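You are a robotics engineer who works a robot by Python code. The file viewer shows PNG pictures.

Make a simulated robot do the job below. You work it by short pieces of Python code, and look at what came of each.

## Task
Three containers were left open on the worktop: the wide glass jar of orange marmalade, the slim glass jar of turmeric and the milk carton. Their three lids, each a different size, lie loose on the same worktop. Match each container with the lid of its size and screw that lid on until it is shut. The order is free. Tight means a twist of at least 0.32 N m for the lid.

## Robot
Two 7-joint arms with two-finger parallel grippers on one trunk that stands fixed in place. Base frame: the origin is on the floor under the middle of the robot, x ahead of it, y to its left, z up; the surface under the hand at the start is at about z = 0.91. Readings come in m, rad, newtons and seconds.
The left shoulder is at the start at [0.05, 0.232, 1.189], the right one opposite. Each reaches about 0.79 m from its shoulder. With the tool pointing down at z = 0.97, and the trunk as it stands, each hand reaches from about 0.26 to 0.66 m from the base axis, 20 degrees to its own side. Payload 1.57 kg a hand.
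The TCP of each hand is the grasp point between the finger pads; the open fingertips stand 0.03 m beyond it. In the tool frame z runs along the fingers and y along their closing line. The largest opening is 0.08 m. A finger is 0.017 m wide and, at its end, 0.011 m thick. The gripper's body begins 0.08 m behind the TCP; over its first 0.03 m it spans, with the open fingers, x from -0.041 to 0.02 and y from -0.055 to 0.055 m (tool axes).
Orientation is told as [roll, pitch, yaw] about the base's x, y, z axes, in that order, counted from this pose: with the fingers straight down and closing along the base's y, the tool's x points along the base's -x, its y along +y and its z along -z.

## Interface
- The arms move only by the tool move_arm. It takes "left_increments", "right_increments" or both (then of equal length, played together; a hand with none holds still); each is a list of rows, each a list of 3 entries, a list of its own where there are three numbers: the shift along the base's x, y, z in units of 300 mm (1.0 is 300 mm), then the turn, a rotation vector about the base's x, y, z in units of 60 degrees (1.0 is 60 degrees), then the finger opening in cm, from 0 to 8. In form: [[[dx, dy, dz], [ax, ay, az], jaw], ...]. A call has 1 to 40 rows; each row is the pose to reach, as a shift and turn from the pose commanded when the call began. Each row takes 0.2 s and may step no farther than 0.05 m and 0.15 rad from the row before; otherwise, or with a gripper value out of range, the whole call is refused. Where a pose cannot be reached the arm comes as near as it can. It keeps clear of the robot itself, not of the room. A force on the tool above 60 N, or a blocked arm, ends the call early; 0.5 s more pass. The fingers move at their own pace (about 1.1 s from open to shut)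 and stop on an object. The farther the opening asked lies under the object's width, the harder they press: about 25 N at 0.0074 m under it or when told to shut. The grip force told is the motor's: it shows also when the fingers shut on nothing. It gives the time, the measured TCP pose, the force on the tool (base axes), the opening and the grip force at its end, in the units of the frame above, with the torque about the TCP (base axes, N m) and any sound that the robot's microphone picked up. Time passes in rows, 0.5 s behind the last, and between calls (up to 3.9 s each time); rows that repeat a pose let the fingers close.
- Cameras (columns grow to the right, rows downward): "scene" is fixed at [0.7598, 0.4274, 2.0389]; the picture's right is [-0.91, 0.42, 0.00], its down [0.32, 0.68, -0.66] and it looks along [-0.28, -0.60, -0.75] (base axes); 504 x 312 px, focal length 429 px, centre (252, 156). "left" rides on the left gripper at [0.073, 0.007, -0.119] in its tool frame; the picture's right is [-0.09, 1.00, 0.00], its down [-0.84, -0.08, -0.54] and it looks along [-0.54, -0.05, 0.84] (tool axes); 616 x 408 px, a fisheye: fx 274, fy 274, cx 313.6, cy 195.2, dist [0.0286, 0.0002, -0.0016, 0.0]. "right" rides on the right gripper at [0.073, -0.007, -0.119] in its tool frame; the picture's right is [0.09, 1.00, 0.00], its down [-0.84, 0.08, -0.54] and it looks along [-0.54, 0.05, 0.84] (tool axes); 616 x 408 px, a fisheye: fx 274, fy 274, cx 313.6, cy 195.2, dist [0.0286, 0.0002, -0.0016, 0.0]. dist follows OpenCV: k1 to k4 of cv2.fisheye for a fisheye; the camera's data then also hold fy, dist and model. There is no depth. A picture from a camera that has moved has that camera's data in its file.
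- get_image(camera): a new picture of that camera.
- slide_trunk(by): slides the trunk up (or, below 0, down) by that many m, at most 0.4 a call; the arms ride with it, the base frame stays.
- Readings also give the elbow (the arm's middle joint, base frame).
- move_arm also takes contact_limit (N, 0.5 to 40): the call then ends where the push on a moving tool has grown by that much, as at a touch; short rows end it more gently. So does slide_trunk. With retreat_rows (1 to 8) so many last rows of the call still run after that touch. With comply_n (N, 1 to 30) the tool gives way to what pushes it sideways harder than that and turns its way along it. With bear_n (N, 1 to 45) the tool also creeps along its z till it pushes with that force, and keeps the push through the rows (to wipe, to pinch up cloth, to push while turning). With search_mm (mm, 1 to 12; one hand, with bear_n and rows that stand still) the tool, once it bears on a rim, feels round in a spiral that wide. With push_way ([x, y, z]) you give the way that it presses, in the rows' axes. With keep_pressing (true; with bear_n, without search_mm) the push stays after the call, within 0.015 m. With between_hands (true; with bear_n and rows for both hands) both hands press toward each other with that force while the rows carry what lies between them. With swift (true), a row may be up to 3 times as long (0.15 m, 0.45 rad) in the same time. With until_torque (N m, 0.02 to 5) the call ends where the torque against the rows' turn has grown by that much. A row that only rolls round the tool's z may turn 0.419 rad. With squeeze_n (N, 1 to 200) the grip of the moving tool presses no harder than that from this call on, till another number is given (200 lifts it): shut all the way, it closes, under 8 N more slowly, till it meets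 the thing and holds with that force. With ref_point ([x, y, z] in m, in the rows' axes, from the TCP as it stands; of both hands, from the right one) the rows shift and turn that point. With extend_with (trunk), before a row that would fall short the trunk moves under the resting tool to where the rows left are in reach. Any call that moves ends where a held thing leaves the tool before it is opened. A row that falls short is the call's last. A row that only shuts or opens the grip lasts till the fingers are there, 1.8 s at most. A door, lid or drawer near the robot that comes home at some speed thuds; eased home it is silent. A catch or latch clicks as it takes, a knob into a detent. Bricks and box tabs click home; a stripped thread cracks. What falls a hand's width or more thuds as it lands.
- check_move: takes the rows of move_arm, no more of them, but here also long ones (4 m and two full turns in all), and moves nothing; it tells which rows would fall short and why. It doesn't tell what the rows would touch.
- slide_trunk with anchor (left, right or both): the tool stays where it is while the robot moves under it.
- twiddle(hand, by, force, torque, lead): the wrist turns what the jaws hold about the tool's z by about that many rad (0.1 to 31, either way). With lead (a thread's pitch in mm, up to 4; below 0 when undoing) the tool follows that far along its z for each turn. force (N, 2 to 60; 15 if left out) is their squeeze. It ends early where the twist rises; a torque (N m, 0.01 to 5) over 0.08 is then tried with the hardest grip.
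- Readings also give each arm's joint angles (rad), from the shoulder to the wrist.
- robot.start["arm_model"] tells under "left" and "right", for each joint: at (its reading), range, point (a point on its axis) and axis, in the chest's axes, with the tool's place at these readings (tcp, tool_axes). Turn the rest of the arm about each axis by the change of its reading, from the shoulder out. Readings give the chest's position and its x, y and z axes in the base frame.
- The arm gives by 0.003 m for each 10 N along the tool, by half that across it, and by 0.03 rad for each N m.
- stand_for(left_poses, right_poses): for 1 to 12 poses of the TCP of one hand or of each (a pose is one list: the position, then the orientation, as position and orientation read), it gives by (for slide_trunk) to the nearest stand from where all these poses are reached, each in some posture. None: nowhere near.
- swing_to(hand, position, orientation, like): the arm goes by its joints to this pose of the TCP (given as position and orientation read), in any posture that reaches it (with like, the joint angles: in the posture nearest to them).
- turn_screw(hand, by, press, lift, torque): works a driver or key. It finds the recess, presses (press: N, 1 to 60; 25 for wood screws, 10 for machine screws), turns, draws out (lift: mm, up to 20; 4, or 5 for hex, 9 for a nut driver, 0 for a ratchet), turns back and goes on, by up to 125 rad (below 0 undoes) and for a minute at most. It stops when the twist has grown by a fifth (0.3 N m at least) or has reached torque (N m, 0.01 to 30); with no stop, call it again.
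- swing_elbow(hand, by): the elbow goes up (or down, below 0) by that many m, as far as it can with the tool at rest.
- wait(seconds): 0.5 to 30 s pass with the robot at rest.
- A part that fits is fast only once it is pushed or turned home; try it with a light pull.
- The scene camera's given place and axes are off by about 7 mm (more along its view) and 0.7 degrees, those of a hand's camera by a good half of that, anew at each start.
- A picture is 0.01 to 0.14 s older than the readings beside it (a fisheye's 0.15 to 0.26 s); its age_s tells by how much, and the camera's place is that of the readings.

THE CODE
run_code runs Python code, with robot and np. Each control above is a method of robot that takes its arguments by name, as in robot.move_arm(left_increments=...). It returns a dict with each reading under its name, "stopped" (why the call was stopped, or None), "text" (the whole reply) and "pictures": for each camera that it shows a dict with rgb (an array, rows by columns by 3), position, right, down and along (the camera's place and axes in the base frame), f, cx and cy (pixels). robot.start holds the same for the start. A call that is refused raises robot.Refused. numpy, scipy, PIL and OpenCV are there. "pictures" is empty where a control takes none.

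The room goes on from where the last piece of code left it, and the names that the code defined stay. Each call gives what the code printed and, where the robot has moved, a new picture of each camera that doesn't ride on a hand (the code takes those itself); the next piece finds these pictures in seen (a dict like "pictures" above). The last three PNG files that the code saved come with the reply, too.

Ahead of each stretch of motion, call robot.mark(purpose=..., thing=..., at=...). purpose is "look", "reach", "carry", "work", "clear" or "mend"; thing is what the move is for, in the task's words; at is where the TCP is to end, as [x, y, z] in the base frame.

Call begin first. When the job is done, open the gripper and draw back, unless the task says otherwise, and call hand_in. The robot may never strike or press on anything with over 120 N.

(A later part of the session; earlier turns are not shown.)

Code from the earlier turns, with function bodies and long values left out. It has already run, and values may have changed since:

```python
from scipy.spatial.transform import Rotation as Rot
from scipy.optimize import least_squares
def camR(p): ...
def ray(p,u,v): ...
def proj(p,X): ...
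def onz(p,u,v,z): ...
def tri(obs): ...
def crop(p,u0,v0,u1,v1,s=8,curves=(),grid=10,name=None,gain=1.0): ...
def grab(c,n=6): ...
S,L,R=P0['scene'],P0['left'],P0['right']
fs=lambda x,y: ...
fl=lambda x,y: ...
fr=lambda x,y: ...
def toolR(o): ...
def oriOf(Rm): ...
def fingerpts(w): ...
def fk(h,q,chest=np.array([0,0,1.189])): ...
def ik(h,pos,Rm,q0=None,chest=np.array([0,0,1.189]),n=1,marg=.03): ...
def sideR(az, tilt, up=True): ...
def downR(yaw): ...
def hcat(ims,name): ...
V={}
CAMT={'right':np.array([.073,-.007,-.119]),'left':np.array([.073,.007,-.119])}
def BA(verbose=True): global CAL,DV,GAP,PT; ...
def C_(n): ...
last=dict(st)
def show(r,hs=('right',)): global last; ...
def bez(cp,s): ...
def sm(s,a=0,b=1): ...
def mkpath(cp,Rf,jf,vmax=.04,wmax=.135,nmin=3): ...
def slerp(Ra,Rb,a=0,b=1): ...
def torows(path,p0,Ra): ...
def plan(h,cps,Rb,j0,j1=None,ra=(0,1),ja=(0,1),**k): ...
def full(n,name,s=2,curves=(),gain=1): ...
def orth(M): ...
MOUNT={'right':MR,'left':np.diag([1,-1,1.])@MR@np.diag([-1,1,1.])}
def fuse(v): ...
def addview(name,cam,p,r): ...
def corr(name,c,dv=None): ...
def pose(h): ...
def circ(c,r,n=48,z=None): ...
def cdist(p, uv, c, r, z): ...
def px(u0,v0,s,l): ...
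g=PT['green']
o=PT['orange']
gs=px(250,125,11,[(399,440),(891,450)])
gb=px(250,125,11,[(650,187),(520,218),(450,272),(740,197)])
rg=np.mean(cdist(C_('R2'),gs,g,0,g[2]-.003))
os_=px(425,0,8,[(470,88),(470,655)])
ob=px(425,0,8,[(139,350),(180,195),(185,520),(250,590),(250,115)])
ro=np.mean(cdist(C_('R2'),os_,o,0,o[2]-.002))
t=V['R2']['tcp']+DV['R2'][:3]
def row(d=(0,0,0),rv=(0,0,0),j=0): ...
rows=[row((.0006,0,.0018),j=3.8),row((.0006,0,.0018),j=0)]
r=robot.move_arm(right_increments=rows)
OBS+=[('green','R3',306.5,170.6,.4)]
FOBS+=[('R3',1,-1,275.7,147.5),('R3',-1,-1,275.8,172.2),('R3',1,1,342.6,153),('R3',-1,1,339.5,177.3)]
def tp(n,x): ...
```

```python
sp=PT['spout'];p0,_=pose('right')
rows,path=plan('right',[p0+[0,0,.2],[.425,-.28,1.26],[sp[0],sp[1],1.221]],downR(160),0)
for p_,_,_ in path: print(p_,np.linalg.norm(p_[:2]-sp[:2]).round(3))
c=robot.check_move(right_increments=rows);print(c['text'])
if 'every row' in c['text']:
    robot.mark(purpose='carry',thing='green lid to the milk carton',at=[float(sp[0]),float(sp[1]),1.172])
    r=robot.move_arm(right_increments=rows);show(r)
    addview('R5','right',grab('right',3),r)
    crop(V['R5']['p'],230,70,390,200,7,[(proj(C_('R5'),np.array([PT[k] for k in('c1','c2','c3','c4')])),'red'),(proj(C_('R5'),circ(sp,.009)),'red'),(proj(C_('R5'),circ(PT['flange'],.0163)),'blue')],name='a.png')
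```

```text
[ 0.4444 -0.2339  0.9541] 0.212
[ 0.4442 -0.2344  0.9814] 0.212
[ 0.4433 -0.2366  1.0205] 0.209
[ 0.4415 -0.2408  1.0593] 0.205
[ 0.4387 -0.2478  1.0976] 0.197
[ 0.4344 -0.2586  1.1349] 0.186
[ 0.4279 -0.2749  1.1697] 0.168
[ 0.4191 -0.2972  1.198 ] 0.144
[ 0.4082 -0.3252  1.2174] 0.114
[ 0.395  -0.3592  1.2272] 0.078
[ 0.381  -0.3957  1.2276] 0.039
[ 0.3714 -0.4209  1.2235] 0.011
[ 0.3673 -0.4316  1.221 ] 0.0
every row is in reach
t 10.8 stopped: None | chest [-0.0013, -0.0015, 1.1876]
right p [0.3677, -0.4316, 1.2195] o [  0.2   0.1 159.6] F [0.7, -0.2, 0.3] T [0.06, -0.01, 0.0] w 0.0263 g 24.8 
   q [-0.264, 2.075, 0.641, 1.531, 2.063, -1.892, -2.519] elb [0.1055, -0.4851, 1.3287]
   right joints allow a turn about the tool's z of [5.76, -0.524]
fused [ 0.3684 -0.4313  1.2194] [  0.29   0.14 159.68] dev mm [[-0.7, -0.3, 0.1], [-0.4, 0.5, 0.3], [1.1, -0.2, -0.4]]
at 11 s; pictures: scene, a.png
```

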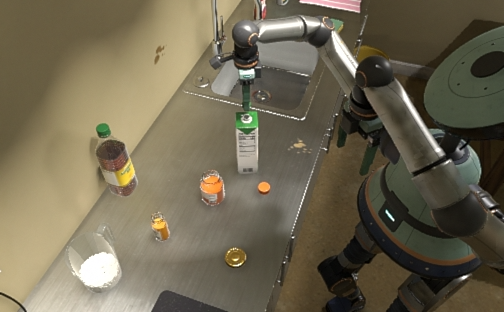

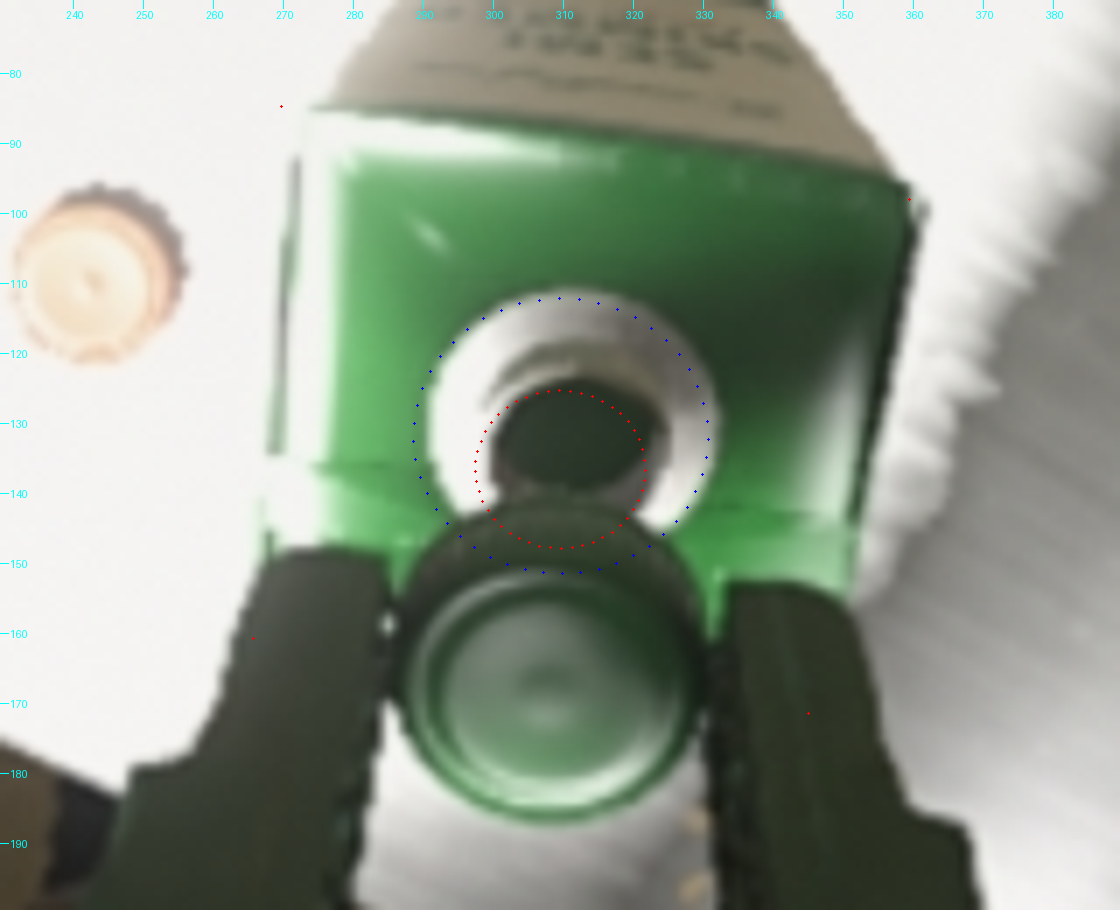

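```python
print(last['chest axes'])
def fkc(h,q,ch,ax):
    t,Rm,_=fk(h,q,np.zeros(3));A=orth(np.array(ax).T);return np.array(ch)+A@t,A@Rm
def fuse(v):
    h=v['cam']
    t1,R1=v['tcp0'],v['R0'];t2,R2=fkc(h,v['q'],v['chest'],v.get('ax',np.eye(3)))
    R3=orth(camR(v['p']))@MOUNT[h].T;Rm=orth(R1+orth(R2)+R3);t3=v['p']['position']-Rm@CAMT[h]
    v['tcp']=(t1+t2+t3)/3;v['R']=Rm
    print('fused',v['tcp'],np.degrees(oriOf(Rm)).round(2),'dev mm',((np.array([t1,t2,t3])-v['tcp'])*1e3).round(1).tolist())
def addview(name,cam,p,r):
    d=dict(cam=cam,p=p);V[name]=d
    if cam!='scene':
        d.update(tcp0=np.array(r[cam+'_position']),R0=toolR(r[cam+'_orientation']),w=r[cam+'_grip_width'],q=np.array(r[cam+'_joint angles']),chest=np.array(r['chest position']),ax=r['chest axes']);fuse(d)
def pose(h):
    r=last;t2,R2=fkc(h,np.array(r[h+'_joint angles']),r['chest position'],r['chest axes'])
    p=robot.get_image(camera=h)['pictures'][h];Rm=orth(toolR(r[h+'_orientation'])+R2+orth(camR(p))@MOUNT[h].T)
    return (np.array(r[h+'_position'])+t2+p['position']-Rm@CAMT[h])/3,Rm
V['R5']['ax']=last['chest axes']
for n in V:
    if V[n]['cam']!='scene': fuse(V[n])
OBS+=[('spout','R5',311.3,134.8,.5),('flange','R5',311.3,130.8,.5),('orange','R5',242.6,110,.5),('c3','R5',361.5,96.5,.9)]
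BA()
t=V['R5']['tcp']+DV['R5'][:3];print('tcp',t,DV['R5'],'to spout',PT['spout']-t)
```

```text
[[1.0, -0.0001, 0.0], [0.0001, 1.0, -0.0002], [0.0, 0.0002, 1.0]]
fused [ 0.2791 -0.0548  1.3291] [ 0.02 -0.02  0.03] dev mm [[-0.5, -1.3, -0.4], [0.7, -0.0, -0.1], [-0.2, 1.3, 0.5]]
fused [ 0.3568 -0.3946  1.279 ] [ 0.03 -0.    0.01] dev mm [[-1.0, 0.2, 0.6], [0.4, -0.5, 0.4], [0.7, 0.3, -0.9]]
fused [ 0.4432 -0.2342  0.9844] [ 0.08 -0.2  90.15] dev mm [[-0.8, -0.1, 0.1], [0.6, 0.5, 0.8], [0.2, -0.5, -0.9]]
fused [ 0.4463 -0.2346  0.9438] [-0.23 -0.03 90.03] dev mm [[0.5, -0.3, 1.5], [-0.0, 0.5, -0.2], [-0.5, -0.2, -1.3]]
fused [ 0.4452 -0.2333  0.94  ] [-0.22  0.03 90.07] dev mm [[-0.7, -0.0, 0.2], [0.4, -0.2, 0.6], [0.3, 0.2, -0.8]]
fused [ 0.4452 -0.234   0.9418] [-0.17 -0.01 90.08] dev mm [[-0.6, -0.4, 0.5], [-0.2, 0.7, 0.6], [0.8, -0.4, -1.1]]
fused [ 0.3679 -0.4319  1.2194] [  0.29   0.14 159.68] dev mm [[-0.2, 0.3, 0.1], [-1.3, -0.5, 0.4], [1.5, 0.3, -0.4]]
cost 46.244270018214 93 gap [ 0.002  -0.0007]
scene [ 0.0018 -0.0012  0.0126  0.0025  0.0062  0.0095] +- [0.0058 0.0061 0.005  0.0046 0.0045 0.0034]
left [ 0.0008 -0.0024  0.0029 -0.0035  0.0006 -0.003 ] +- [0.0005 0.0007 0.0012 0.0026 0.0025 0.0024]
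right [ 0.0039 -0.0004  0.0017 -0.0066 -0.0036  0.0031] +- [0.0004 0.0006 0.0009 0.0021 0.0022 0.0024]
b1 [ 0.352  -0.3912  0.9104] +- [0.0013 0.0014 0.0014]
b2 [ 0.326  -0.4515  0.9099] +- [0.0014 0.0015 0.0014]
c1 [ 0.3512 -0.3892  1.1287] +- [0.001  0.0009 0.002 ]
c2 [ 0.3247 -0.4518  1.131 ] +- [0.001  0.0012 0.0024]
c3 [ 0.3845 -0.4764  1.1322] +- [0.0007 0.0008 0.0017]
c4 [ 0.4116 -0.414   1.1317] +- [0.0012 0.0011 0.0021]
flange [ 0.3676 -0.4326  1.1338] +- [0.0005 0.0005 0.0011]
gold [ 0.5449 -0.1348  0.9222] +- [0.001  0.0009 0.0014]
green [ 0.446  -0.2341  0.9211] +- [0.0004 0.0006 0.0007]
marm_fill [ 0.5212 -0.3654  0.9737] +- [0.0026 0.002  0.0046]
marm_top [ 0.5199 -0.3659  1.0111] +- [0.0026 0.0019 0.0042]
orange [ 0.3613 -0.3192  0.9276] +- [0.0005 0.0005 0.0007]
spout [ 0.3678 -0.4327  1.1435] +- [0.0005 0.0005 0.001 ]
turm_fill [ 0.711  -0.2987  0.9754] +- [0.003  0.0021 0.0035]
turm_top [ 0.7105 -0.2993  1.0082] +- [0.0029 0.0021 0.0032]
tcp [ 0.368  -0.4311  1.2195] [ 0.0001  0.0008  0.0001  0.0007 -0.0006 -0.0003] to spout [-0.0002 -0.0016 -0.0761]
at 11 s; pictures: none, as the robot has not moved
```

```python
def lev(h):
    _,Rm=pose(h);z=Rm[:,2];return np.degrees(np.cross(z,[0,0,-1]))
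rv=lev('right');print(rv)
rows=[row((-.0002*k,-.0016*k,-z),rv*k) for k,z in((.3,.006),(.7,.019),(1,.032),(1,.039))]
r=robot.move_arm(right_increments=rows);show(r);print(pose('right')[0])
d=PT['spout'][:2]-pose('right')[0][:2];print(d);d=np.clip(d*.4,-.001,.001)
rows=[row((d[0],d[1],-z*1e-3)) for z in np.arange(2,17,1.2)]
r=robot.move_arm(right_increments=rows,contact_limit=3);show(r)
addview('R6','right',grab('right',3),r)
crop(V['R6']['p'],230,80,390,210,7,[(proj(C_('R6'),np.array([PT[k] for k in('c1','c2','c3','c4')])),'red'),(proj(C_('R6'),circ(PT['flange'],.0163)),'blue')],name='a.png')
```

```text
[0.3204 0.0309 0.    ]
t 12.1 stopped: None | chest [-0.0013, -0.0016, 1.1876]
right p [0.3677, -0.4331, 1.1813] o [ -0.2   0.3 159.6] F [-0.1, -0.4, 0.2] T [0.02, 0.0, 0.01] w 0.0263 g 24.5 
   q [-0.271, 1.995, 0.606, 1.627, 2.011, -1.826, -2.487] elb [0.102, -0.4934, 1.3081]
   right joints allow a turn about the tool's z of [5.76, -0.524]
[ 0.3681 -0.4333  1.1811]
[-0.0003  0.0006]
t 14.1 stopped: stopped in row 8 (right hand): the force on the tool changed by as much as was asked; the commanded pose now lies on the row's line, as far along as the tool got | chest [-0.0013, -0.0016, 1.1876]
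right p [0.3674, -0.4333, 1.1753] o [ -0.2   0.3 159.6] F [-1.0, 0.2, 0.9] T [-0.03, 0.03, 0.0] w 0.0263 g 25.1 
   q [-0.271, 1.981, 0.597, 1.642, 1.998, -1.817, -2.484] elb [0.1025, -0.498, 1.3061]
   right joints allow a turn about the tool's z of [5.76, -0.524]
   stopped in row 8 (right hand) the force on the tool changed by as much as was asked; the commanded pose now lies on the row's line, as far along as the tool got
fused [ 0.3676 -0.4339  1.1753] [ -0.15   0.27 159.62] dev mm [[-0.2, 0.6, 0.0], [-0.9, -1.1, -0.5], [1.1, 0.5, 0.4]]
at 14 s; pictures: scene, a.png
```

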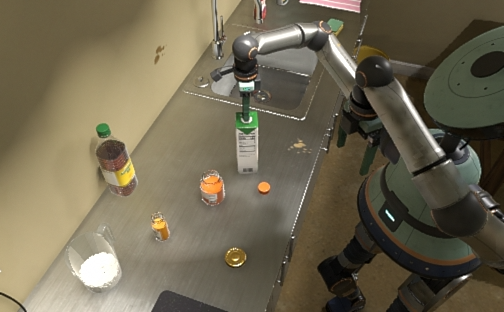

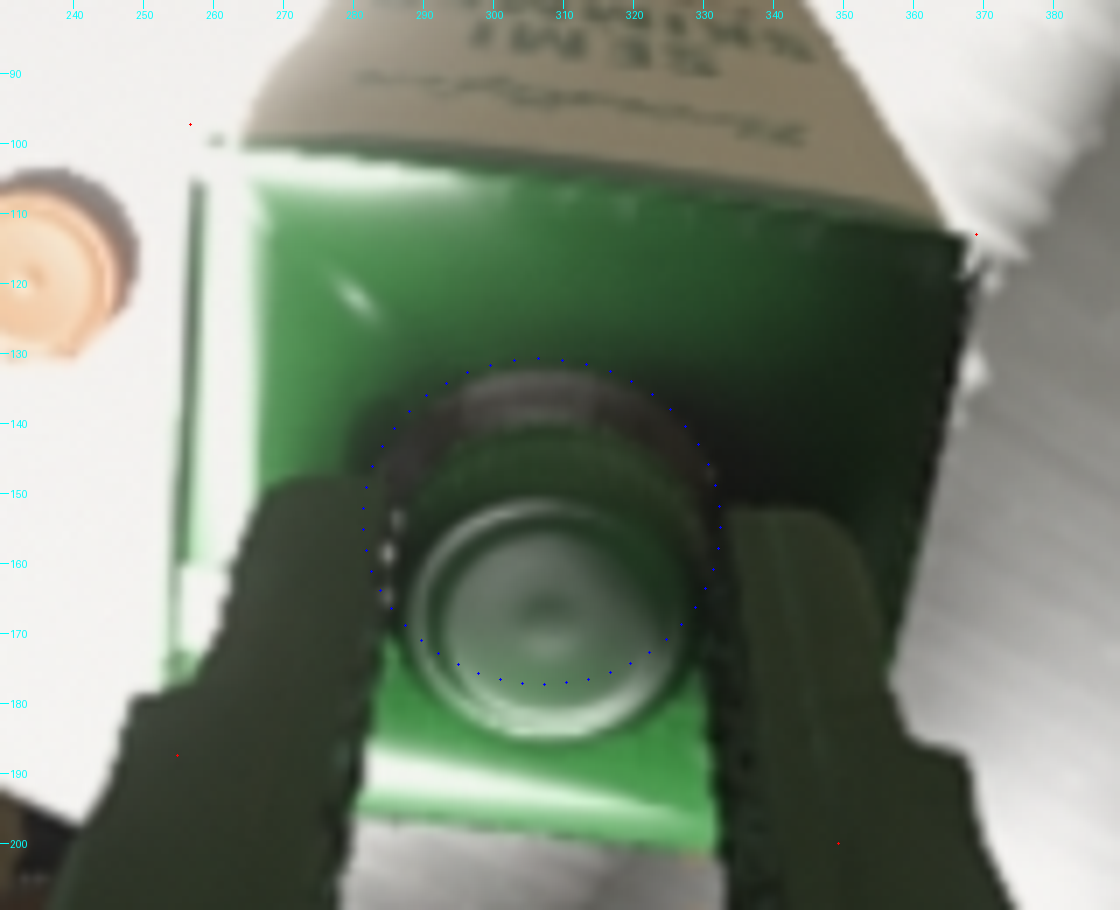

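```python
def gam(p,g=.55):
    q=dict(p);q['rgb']=(255*(p['rgb']/255.)**g).astype(np.uint8);return q
def tcirc(n,r,z,x=0,y=0): return proj(C_(n),tp(n,circ([x,y,z],r)))
hcat([crop(gam(V[n]['p']),272,105,344,195,10,[(tcirc(n,.013,.0318),'red'),(tcirc(n,.0163,V[n]['tcp'][2]-1.1338),'blue')],grid=5) for n in('R5','R6')],'a.png')
pl=grab('left',3);ps=grab('scene',3)
hcat([crop(pl,70,165,125,225,12,grid=5,gain=1.3),crop(ps,228,95,266,135,18,grid=5,gain=1.3)],'b.png')
hcat([crop(L,70,165,125,225,12,grid=5,gain=1.3),crop(S,228,95,266,135,18,grid=5,gain=1.3)],'c.png')
```

```text
at 14 s; pictures: a.png, b.png, c.png
```

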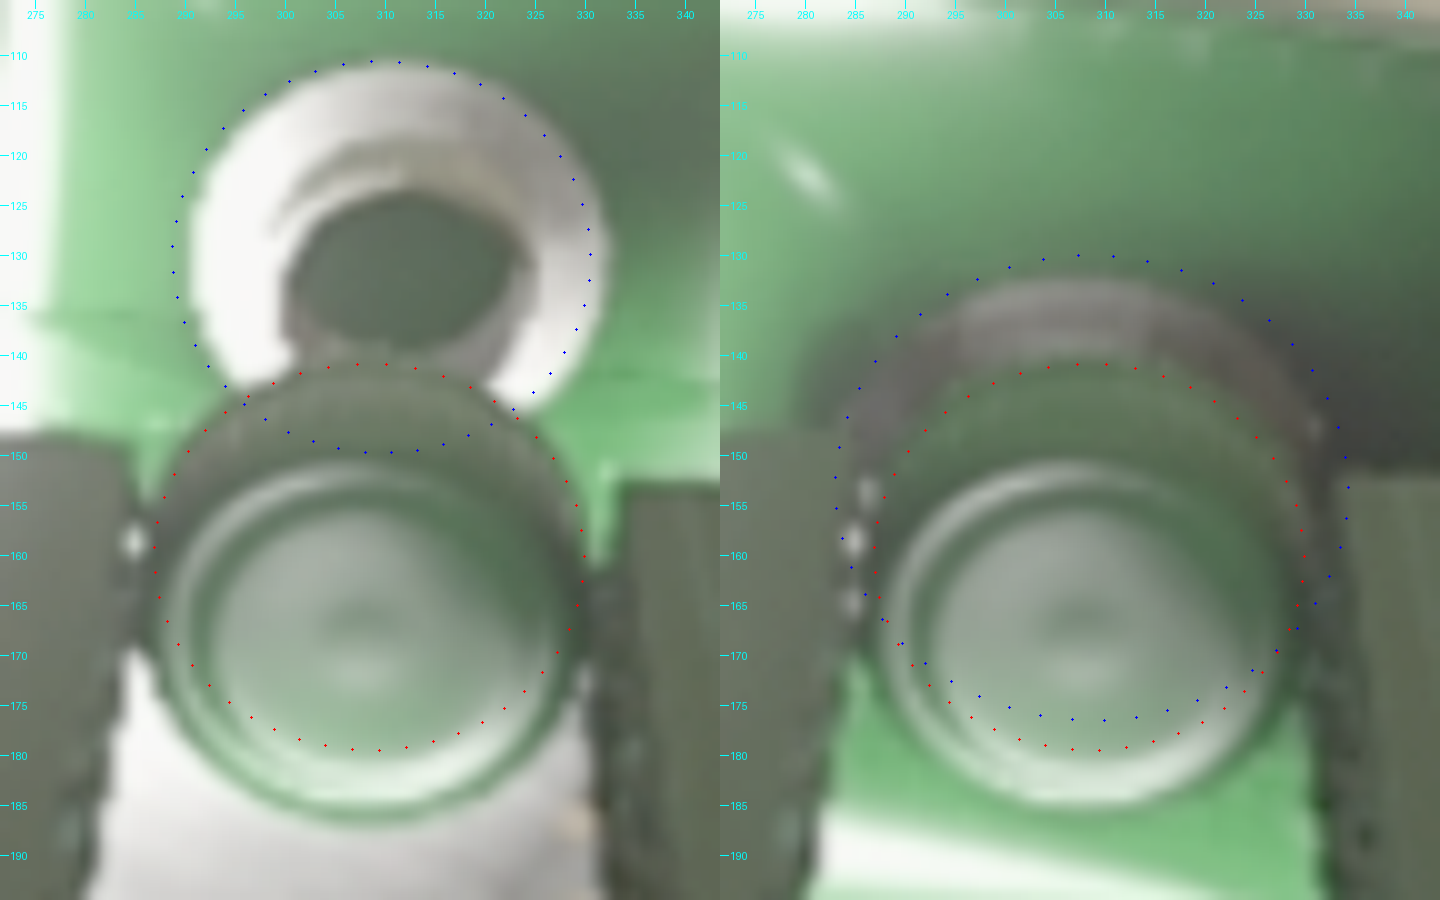

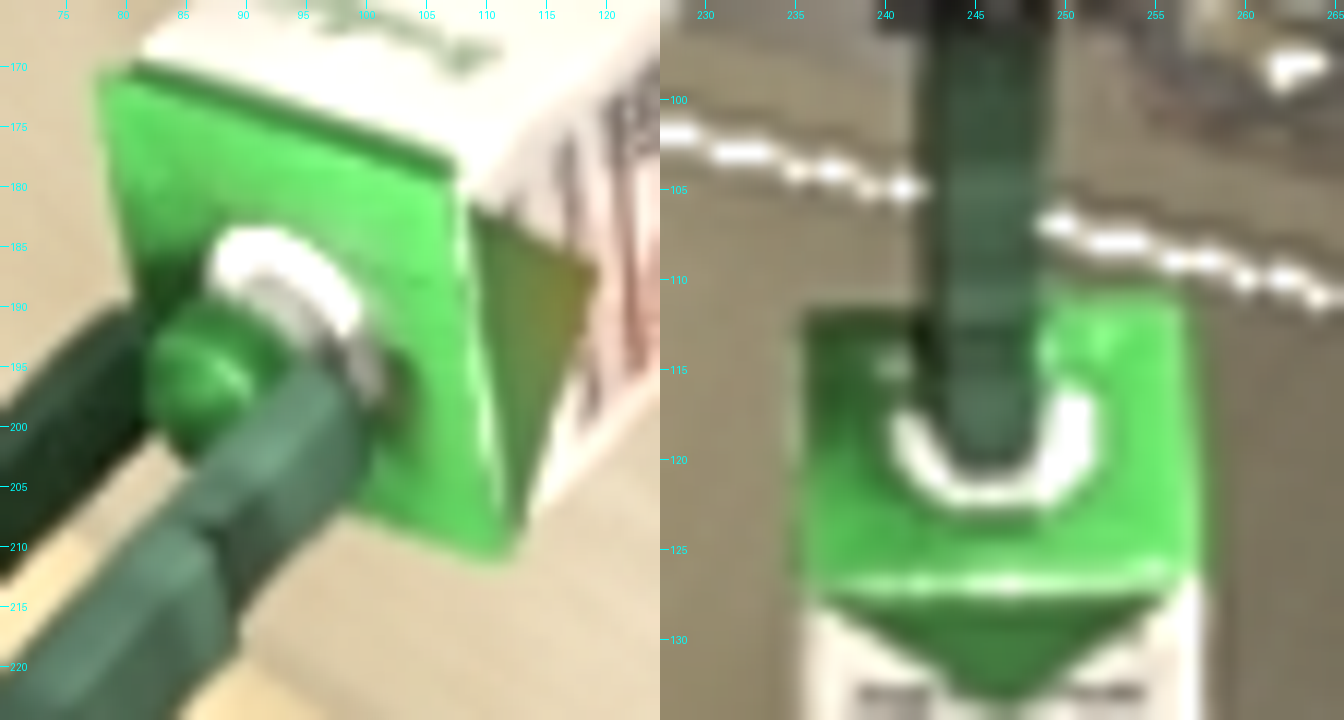

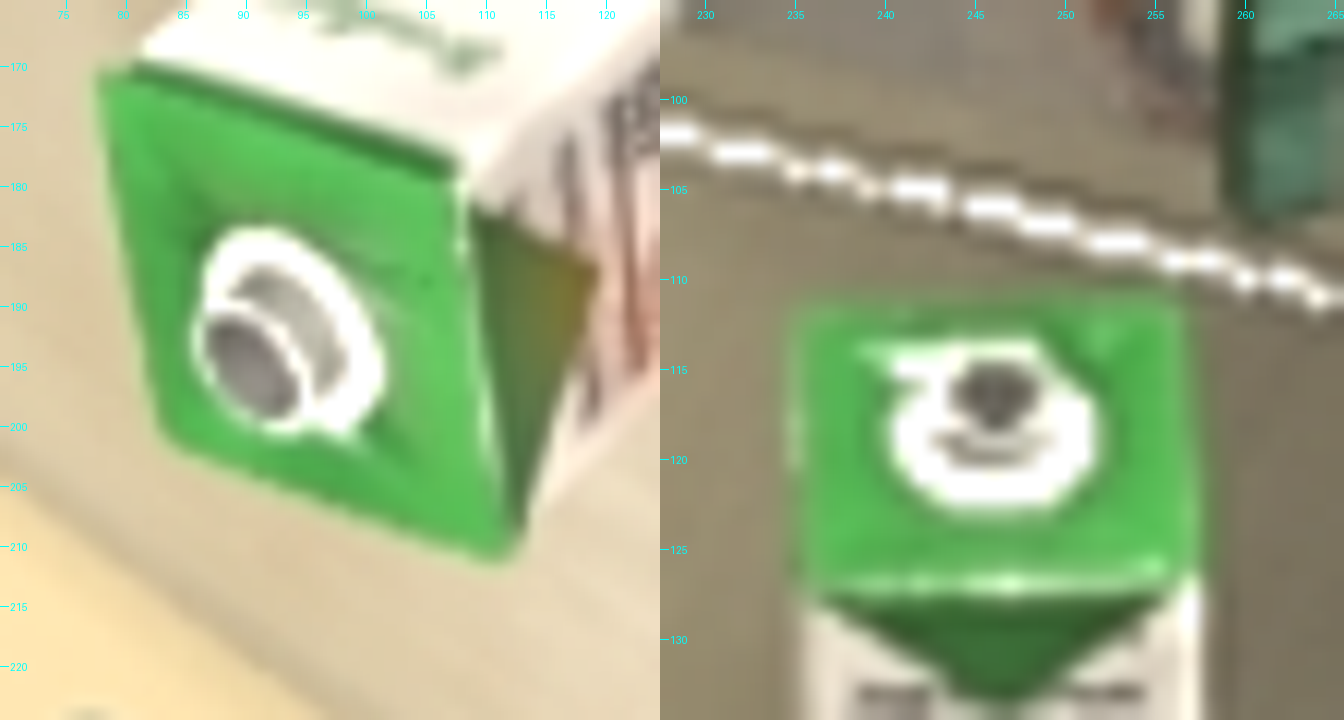

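```python
rows=[row((-.0003,.0003,.001)),row((-.0014,.0014,.001))]+[row((-.0014,.0014,-z*1e-3)) for z in np.arange(0,10,.9)]
r=robot.move_arm(right_increments=rows,contact_limit=3);show(r)
addview('R7','right',grab('right',3),r)
hcat([crop(gam(V[n]['p']),272,105,344,195,10,[(tcirc(n,.013,.0318),'red'),(tcirc(n,.0163,V[n]['tcp'][2]-1.1338),'blue')],grid=5) for n in('R6','R7')],'a.png')
pl=grab('left',3);ps=grab('scene',3)
hcat([crop(pl,70,165,125,225,12,grid=5,gain=1.3),crop(ps,228,95,266,135,18,grid=5,gain=1.3)],'b.png')
```

```text
t 16.6 stopped: stopped in row 10 (right hand): the force on the tool changed by as much as was asked; the commanded pose now lies on the row's line, as far along as the tool got | chest [-0.0012, -0.0016, 1.1876]
right p [0.3661, -0.433, 1.1694] o [ -0.2   0.2 159.6] F [1.0, 0.8, -0.2] T [0.06, 0.04, -0.01] w 0.0263 g 25.1 
   q [-0.267, 1.969, 0.592, 1.66, 1.993, -1.812, -2.475] elb [0.0974, -0.4983, 1.3026]
   right joints allow a turn about the tool's z of [5.76, -0.524]
   stopped in row 10 (right hand) the force on the tool changed by as much as was asked; the commanded pose now lies on the row's line, as far along as the tool got
fused [ 0.3663 -0.4331  1.1696] [ -0.25   0.21 159.62] dev mm [[-0.2, 0.1, -0.2], [-1.0, -0.5, 0.8], [1.1, 0.3, -0.6]]
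at 17 s; pictures: scene, a.png, b.png
```

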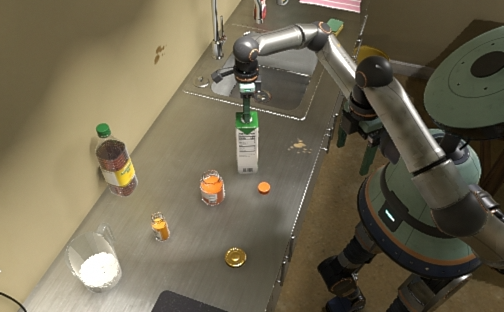

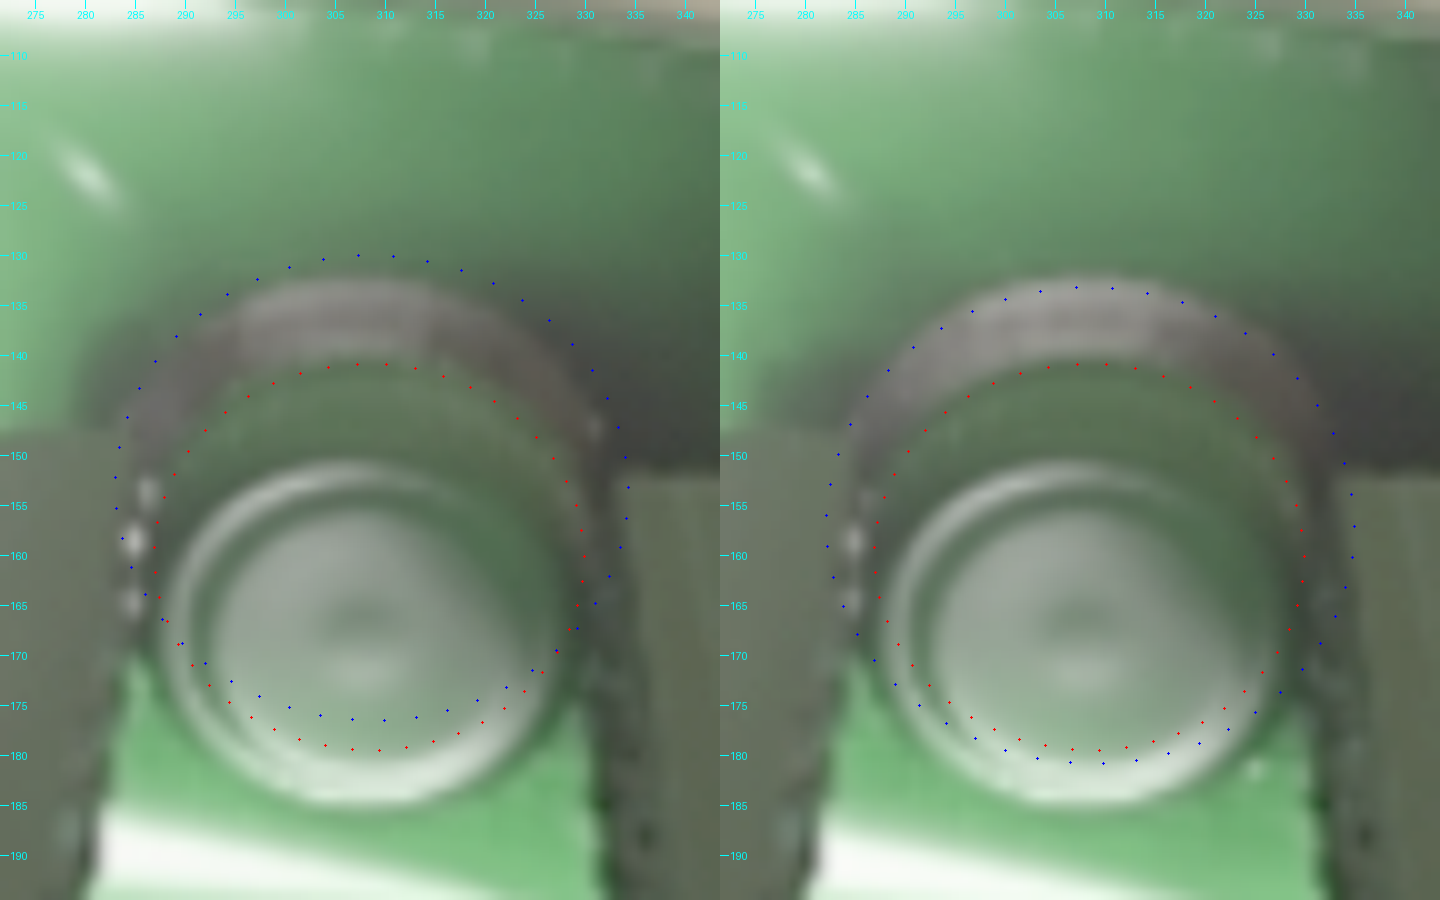

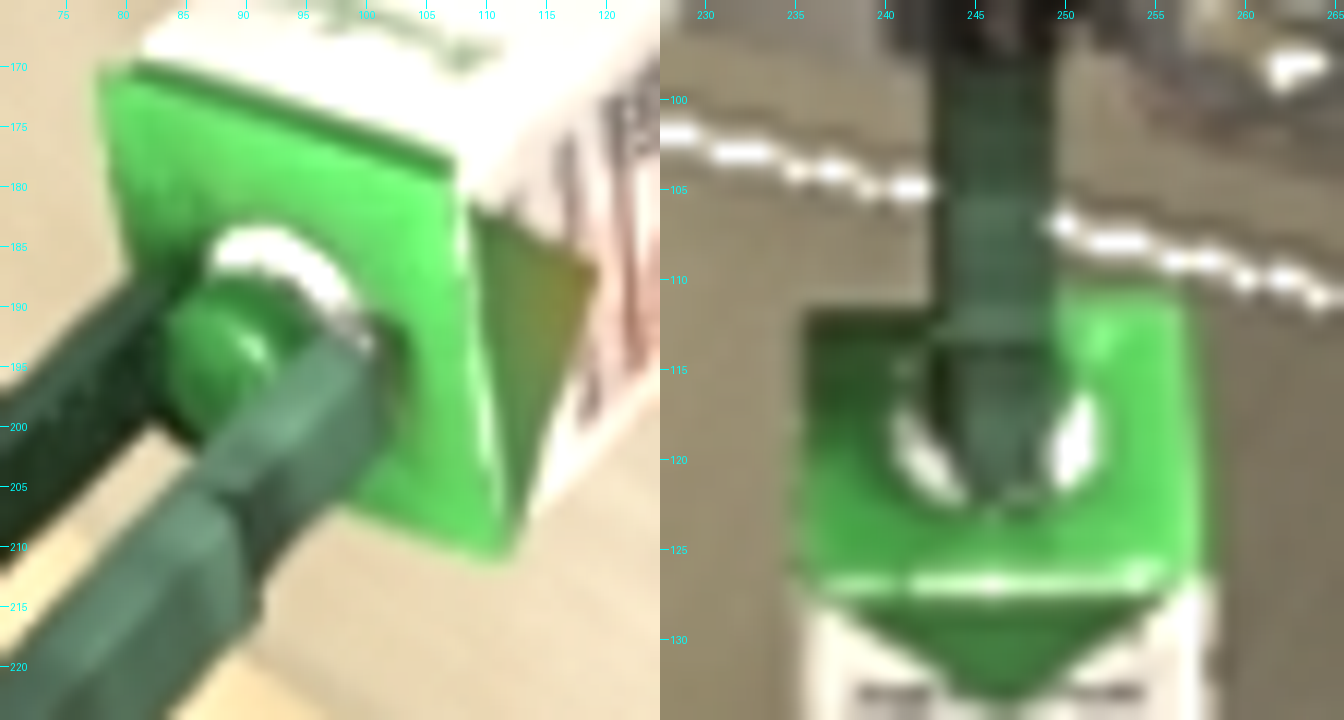

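```python
p0,_=pose('right')
robot.mark(purpose='work',thing='screw the green lid onto the milk carton',at=[float(p0[0]),float(p0[1]),1.166])
rows=[row(rv=(0,0,-a)) for a in [0,3]+list(np.arange(9,250,8.3))]
r=robot.move_arm(right_increments=rows,bear_n=6,until_torque=.15);show(r)
addview('R8','right',grab('right',3),r)
def cartonpics(n):
    crop(gam(V[n]['p'],.7),220,70,400,230,6,[(proj(C_(n),np.array([PT[k] for k in('c1','c2','c3','c4')])),'red'),(tcirc(n,.013,.0318),'red')],name='a.png')
    pl=grab('left',3);ps=grab('scene',3)
    hcat([crop(pl,70,115,175,225,7,grid=10,gain=1.1),crop(ps,222,95,272,180,9,grid=10,gain=1.3)],'b.png')
cartonpics('R8')
```

```text
t 23.4 stopped: None | chest [-0.0015, -0.0014, 1.1876]
right p [0.3659, -0.4324, 1.1681] o [ -0.1  -0.1 -89.6] F [1.4, -0.7, 5.4] T [-0.12, 0.12, 0.1] w 0.0263 g 25.4 
   q [-0.056, 2.382, -0.007, 1.663, 2.375, -1.447, 1.621] elb [0.0828, -0.4345, 1.3995]
   right joints allow a turn about the tool's z of [1.396, -4.887]
fused [ 0.3655 -0.4323  1.1679] [ -0.11  -0.11 -89.54] dev mm [[0.4, -0.1, 0.2], [-0.9, -1.4, 0.0], [0.5, 1.5, -0.2]]
at 23 s; pictures: scene, a.png, b.png
```

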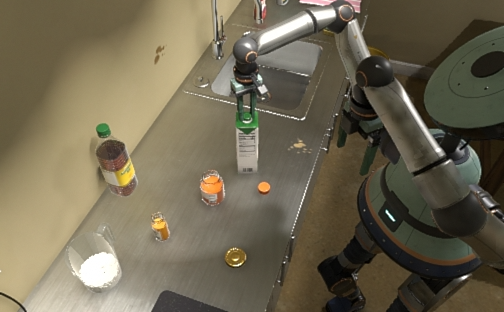

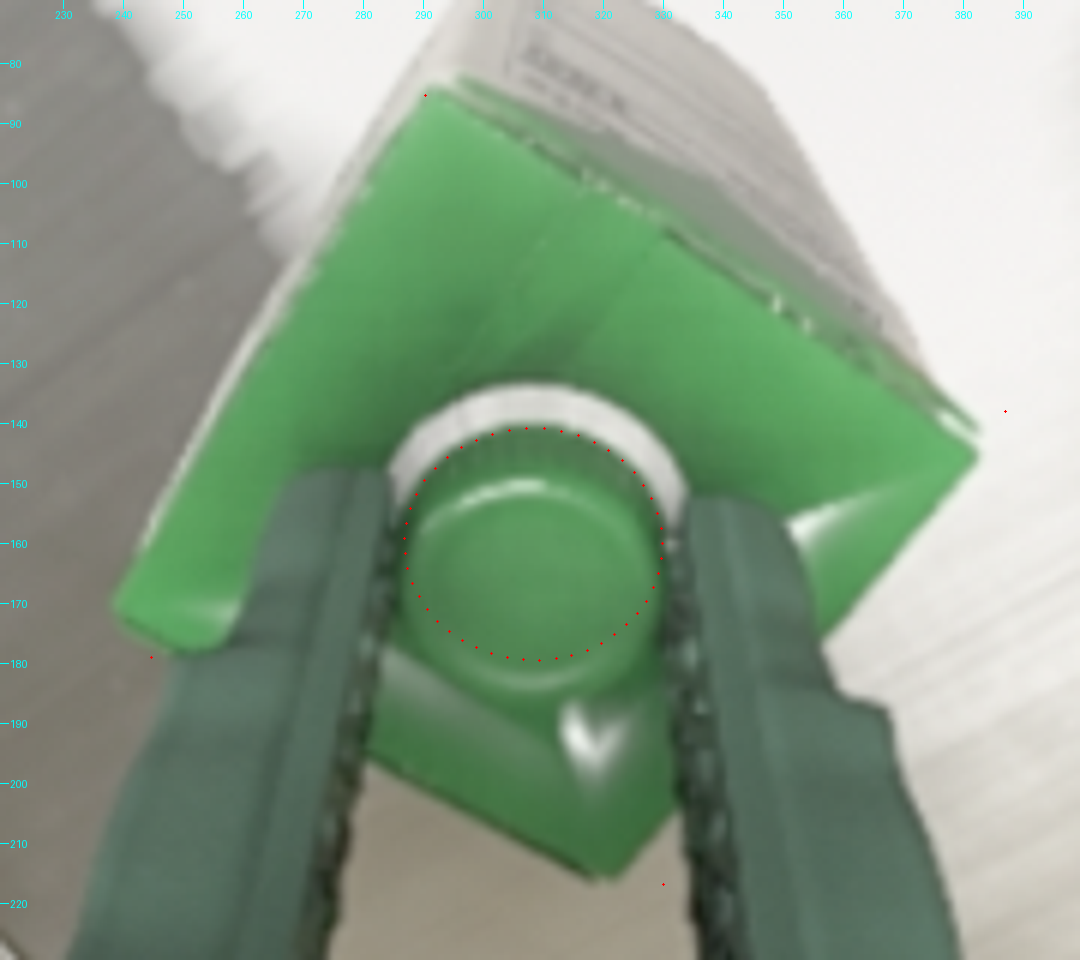

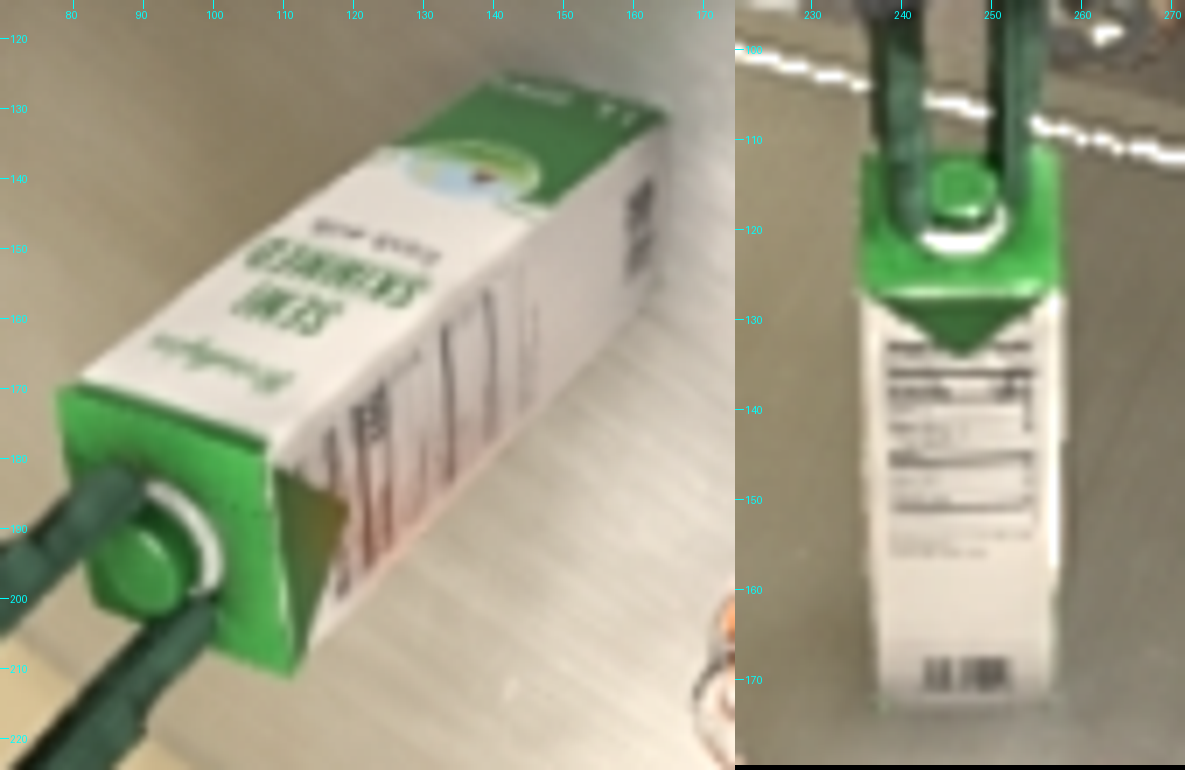

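```python
print(last['text'])
addview('R8b','right',grab('right',3),last)
cartonpics('R8b')
print(np.abs(V['R8b']['p']['rgb'].astype(int)-V['R8']['p']['rgb']).mean())
r=robot.get_image(camera='right');print(r['text'],r['taken'],r['pictures']['right']['age_s'])
```

```text
time: 23.4
left_position: [0.2783, -0.0558, 1.3288]
left_orientation: [0.0, -0.001, 0.0]
left_force: [-0.3, -0.1, -0.8]
left_ft_torque: [0.02, -0.02, -0.04]
left_grip_width: 0.0799
left_gripper_force: 0.0
left_joint angles: [2.386, -0.059, -1.295, 1.15, -0.838, 2.014, -1.641]
left_elbow: [0.2464, 0.1961, 1.4021]
right_position: [0.3659, -0.4324, 1.1681]
right_orientation: [-0.001, -0.002, -1.564]
right_force: [1.4, -0.7, 5.4]
right_ft_torque: [-0.12, 0.12, 0.1]
right_grip_width: 0.0263
right_gripper_force: 25.4
right_joint angles: [-0.056, 2.382, -0.007, 1.663, 2.375, -1.447, 1.621]
right_elbow: [0.0828, -0.4345, 1.3995]
right joints allow a turn about the tool's z of: [1.396, -4.887]
trunk travel left (down, up): [-0.356, 0.086]
chest position: [-0.0015, -0.0014, 1.1876]
chest axes: [[1.0, 0.0, 0.0003], [0.0, 1.0, -0.0002], [-0.0003, 0.0002, 1.0]]
fused [ 0.3655 -0.4323  1.1679] [ -0.11  -0.11 -89.54] dev mm [[0.4, -0.1, 0.2], [-0.9, -1.4, 0.0], [0.5, 1.5, -0.2]]
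0.7161212970036499
taken  0.248
at 23 s; pictures: a.png, b.png
```

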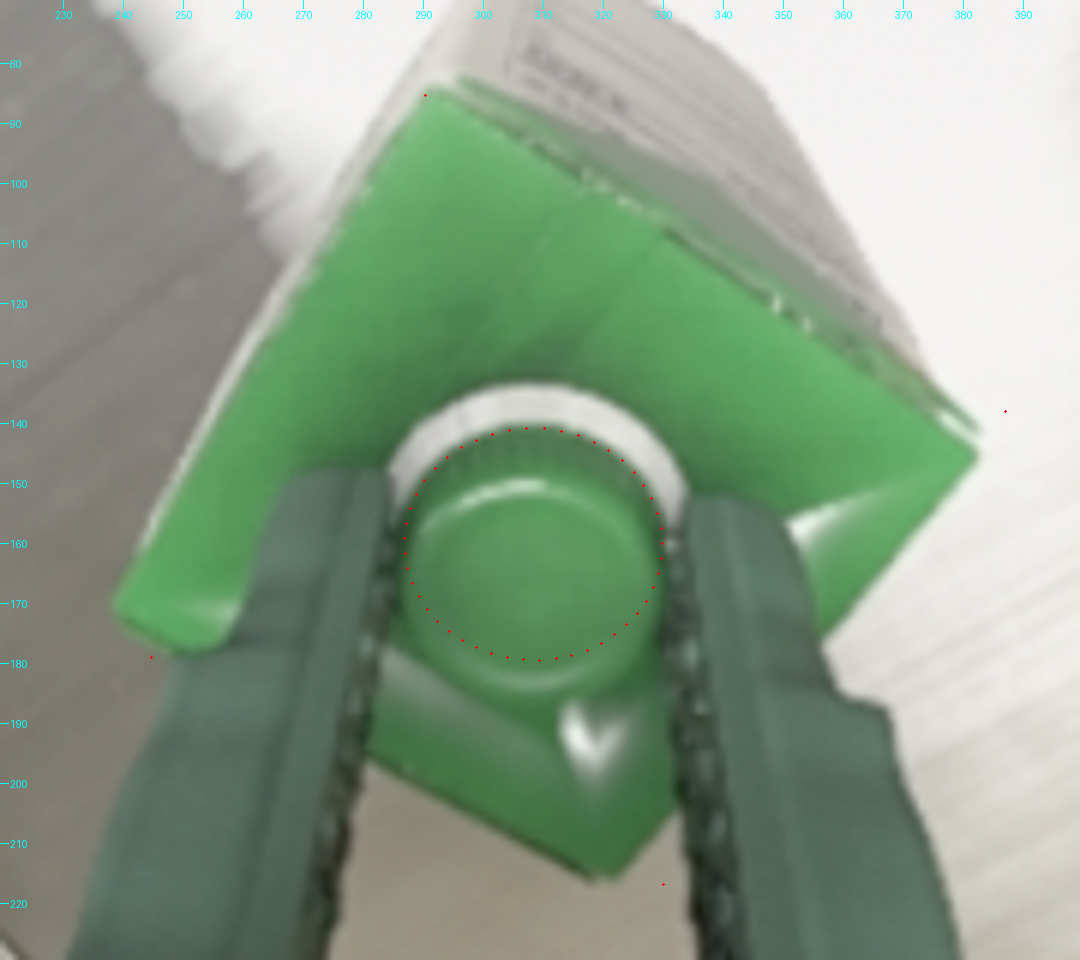

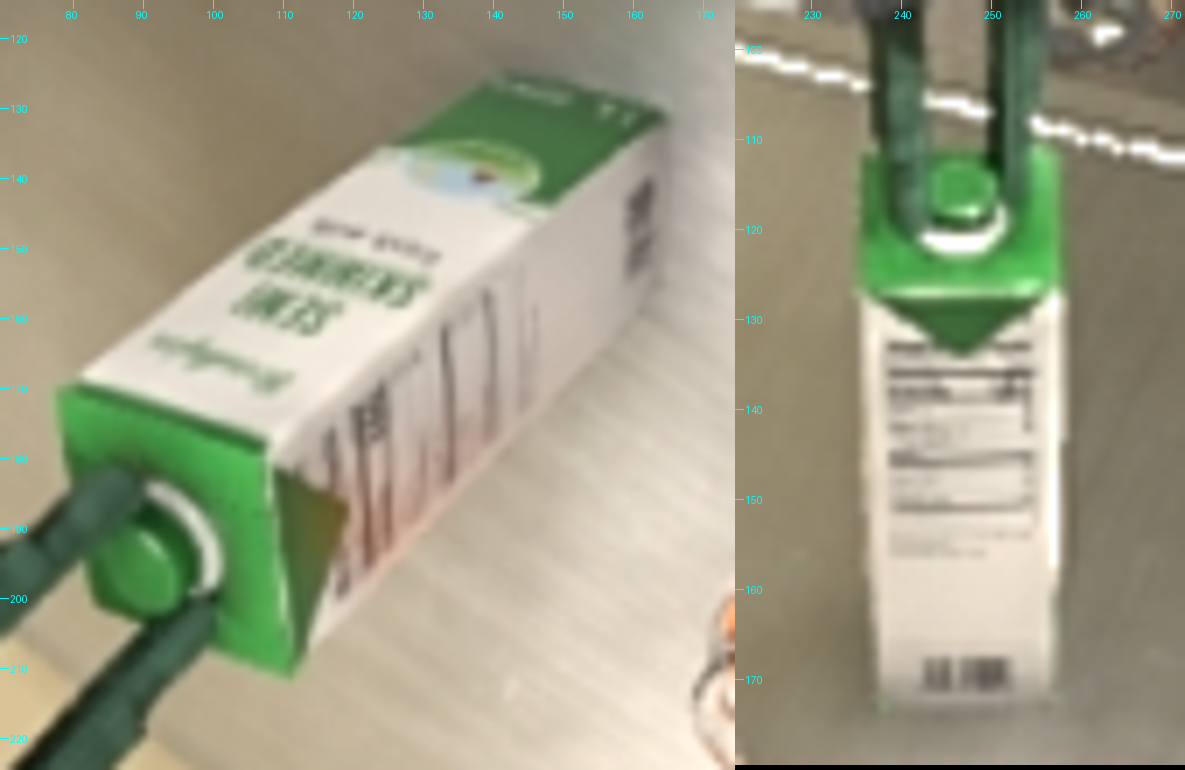

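```python
rows=[row(rv=(0,0,-a)) for a in [2,7,13,19,25,31,37,42,44,44.3]]
r=robot.move_arm(right_increments=rows,bear_n=10,until_torque=.15);show(r)
addview('R9','right',grab('right',3),r)
cartonpics('R9')
```

```text
t 26.4 stopped: None | chest [-0.0004, 0.0013, 1.1872]
right p [0.3663, -0.4316, 1.1678] o [   0.3    0.1 -133.8] F [-0.5, -0.1, 10.8] T [-0.05, -0.09, 0.17] w 0.0263 g 25.0 
   q [-0.066, 2.52, -0.131, 1.669, 2.519, -1.346, 2.286] elb [0.084, -0.4096, 1.429]
   right joints allow a turn about the tool's z of [0.698, -5.585]
fused [ 0.3667 -0.4312  1.1671] [   0.28    0.04 -133.82] dev mm [[-0.4, -0.4, 0.7], [-0.3, 0.8, -0.1], [0.7, -0.4, -0.6]]
at 26 s; pictures: scene, a.png, b.png
```

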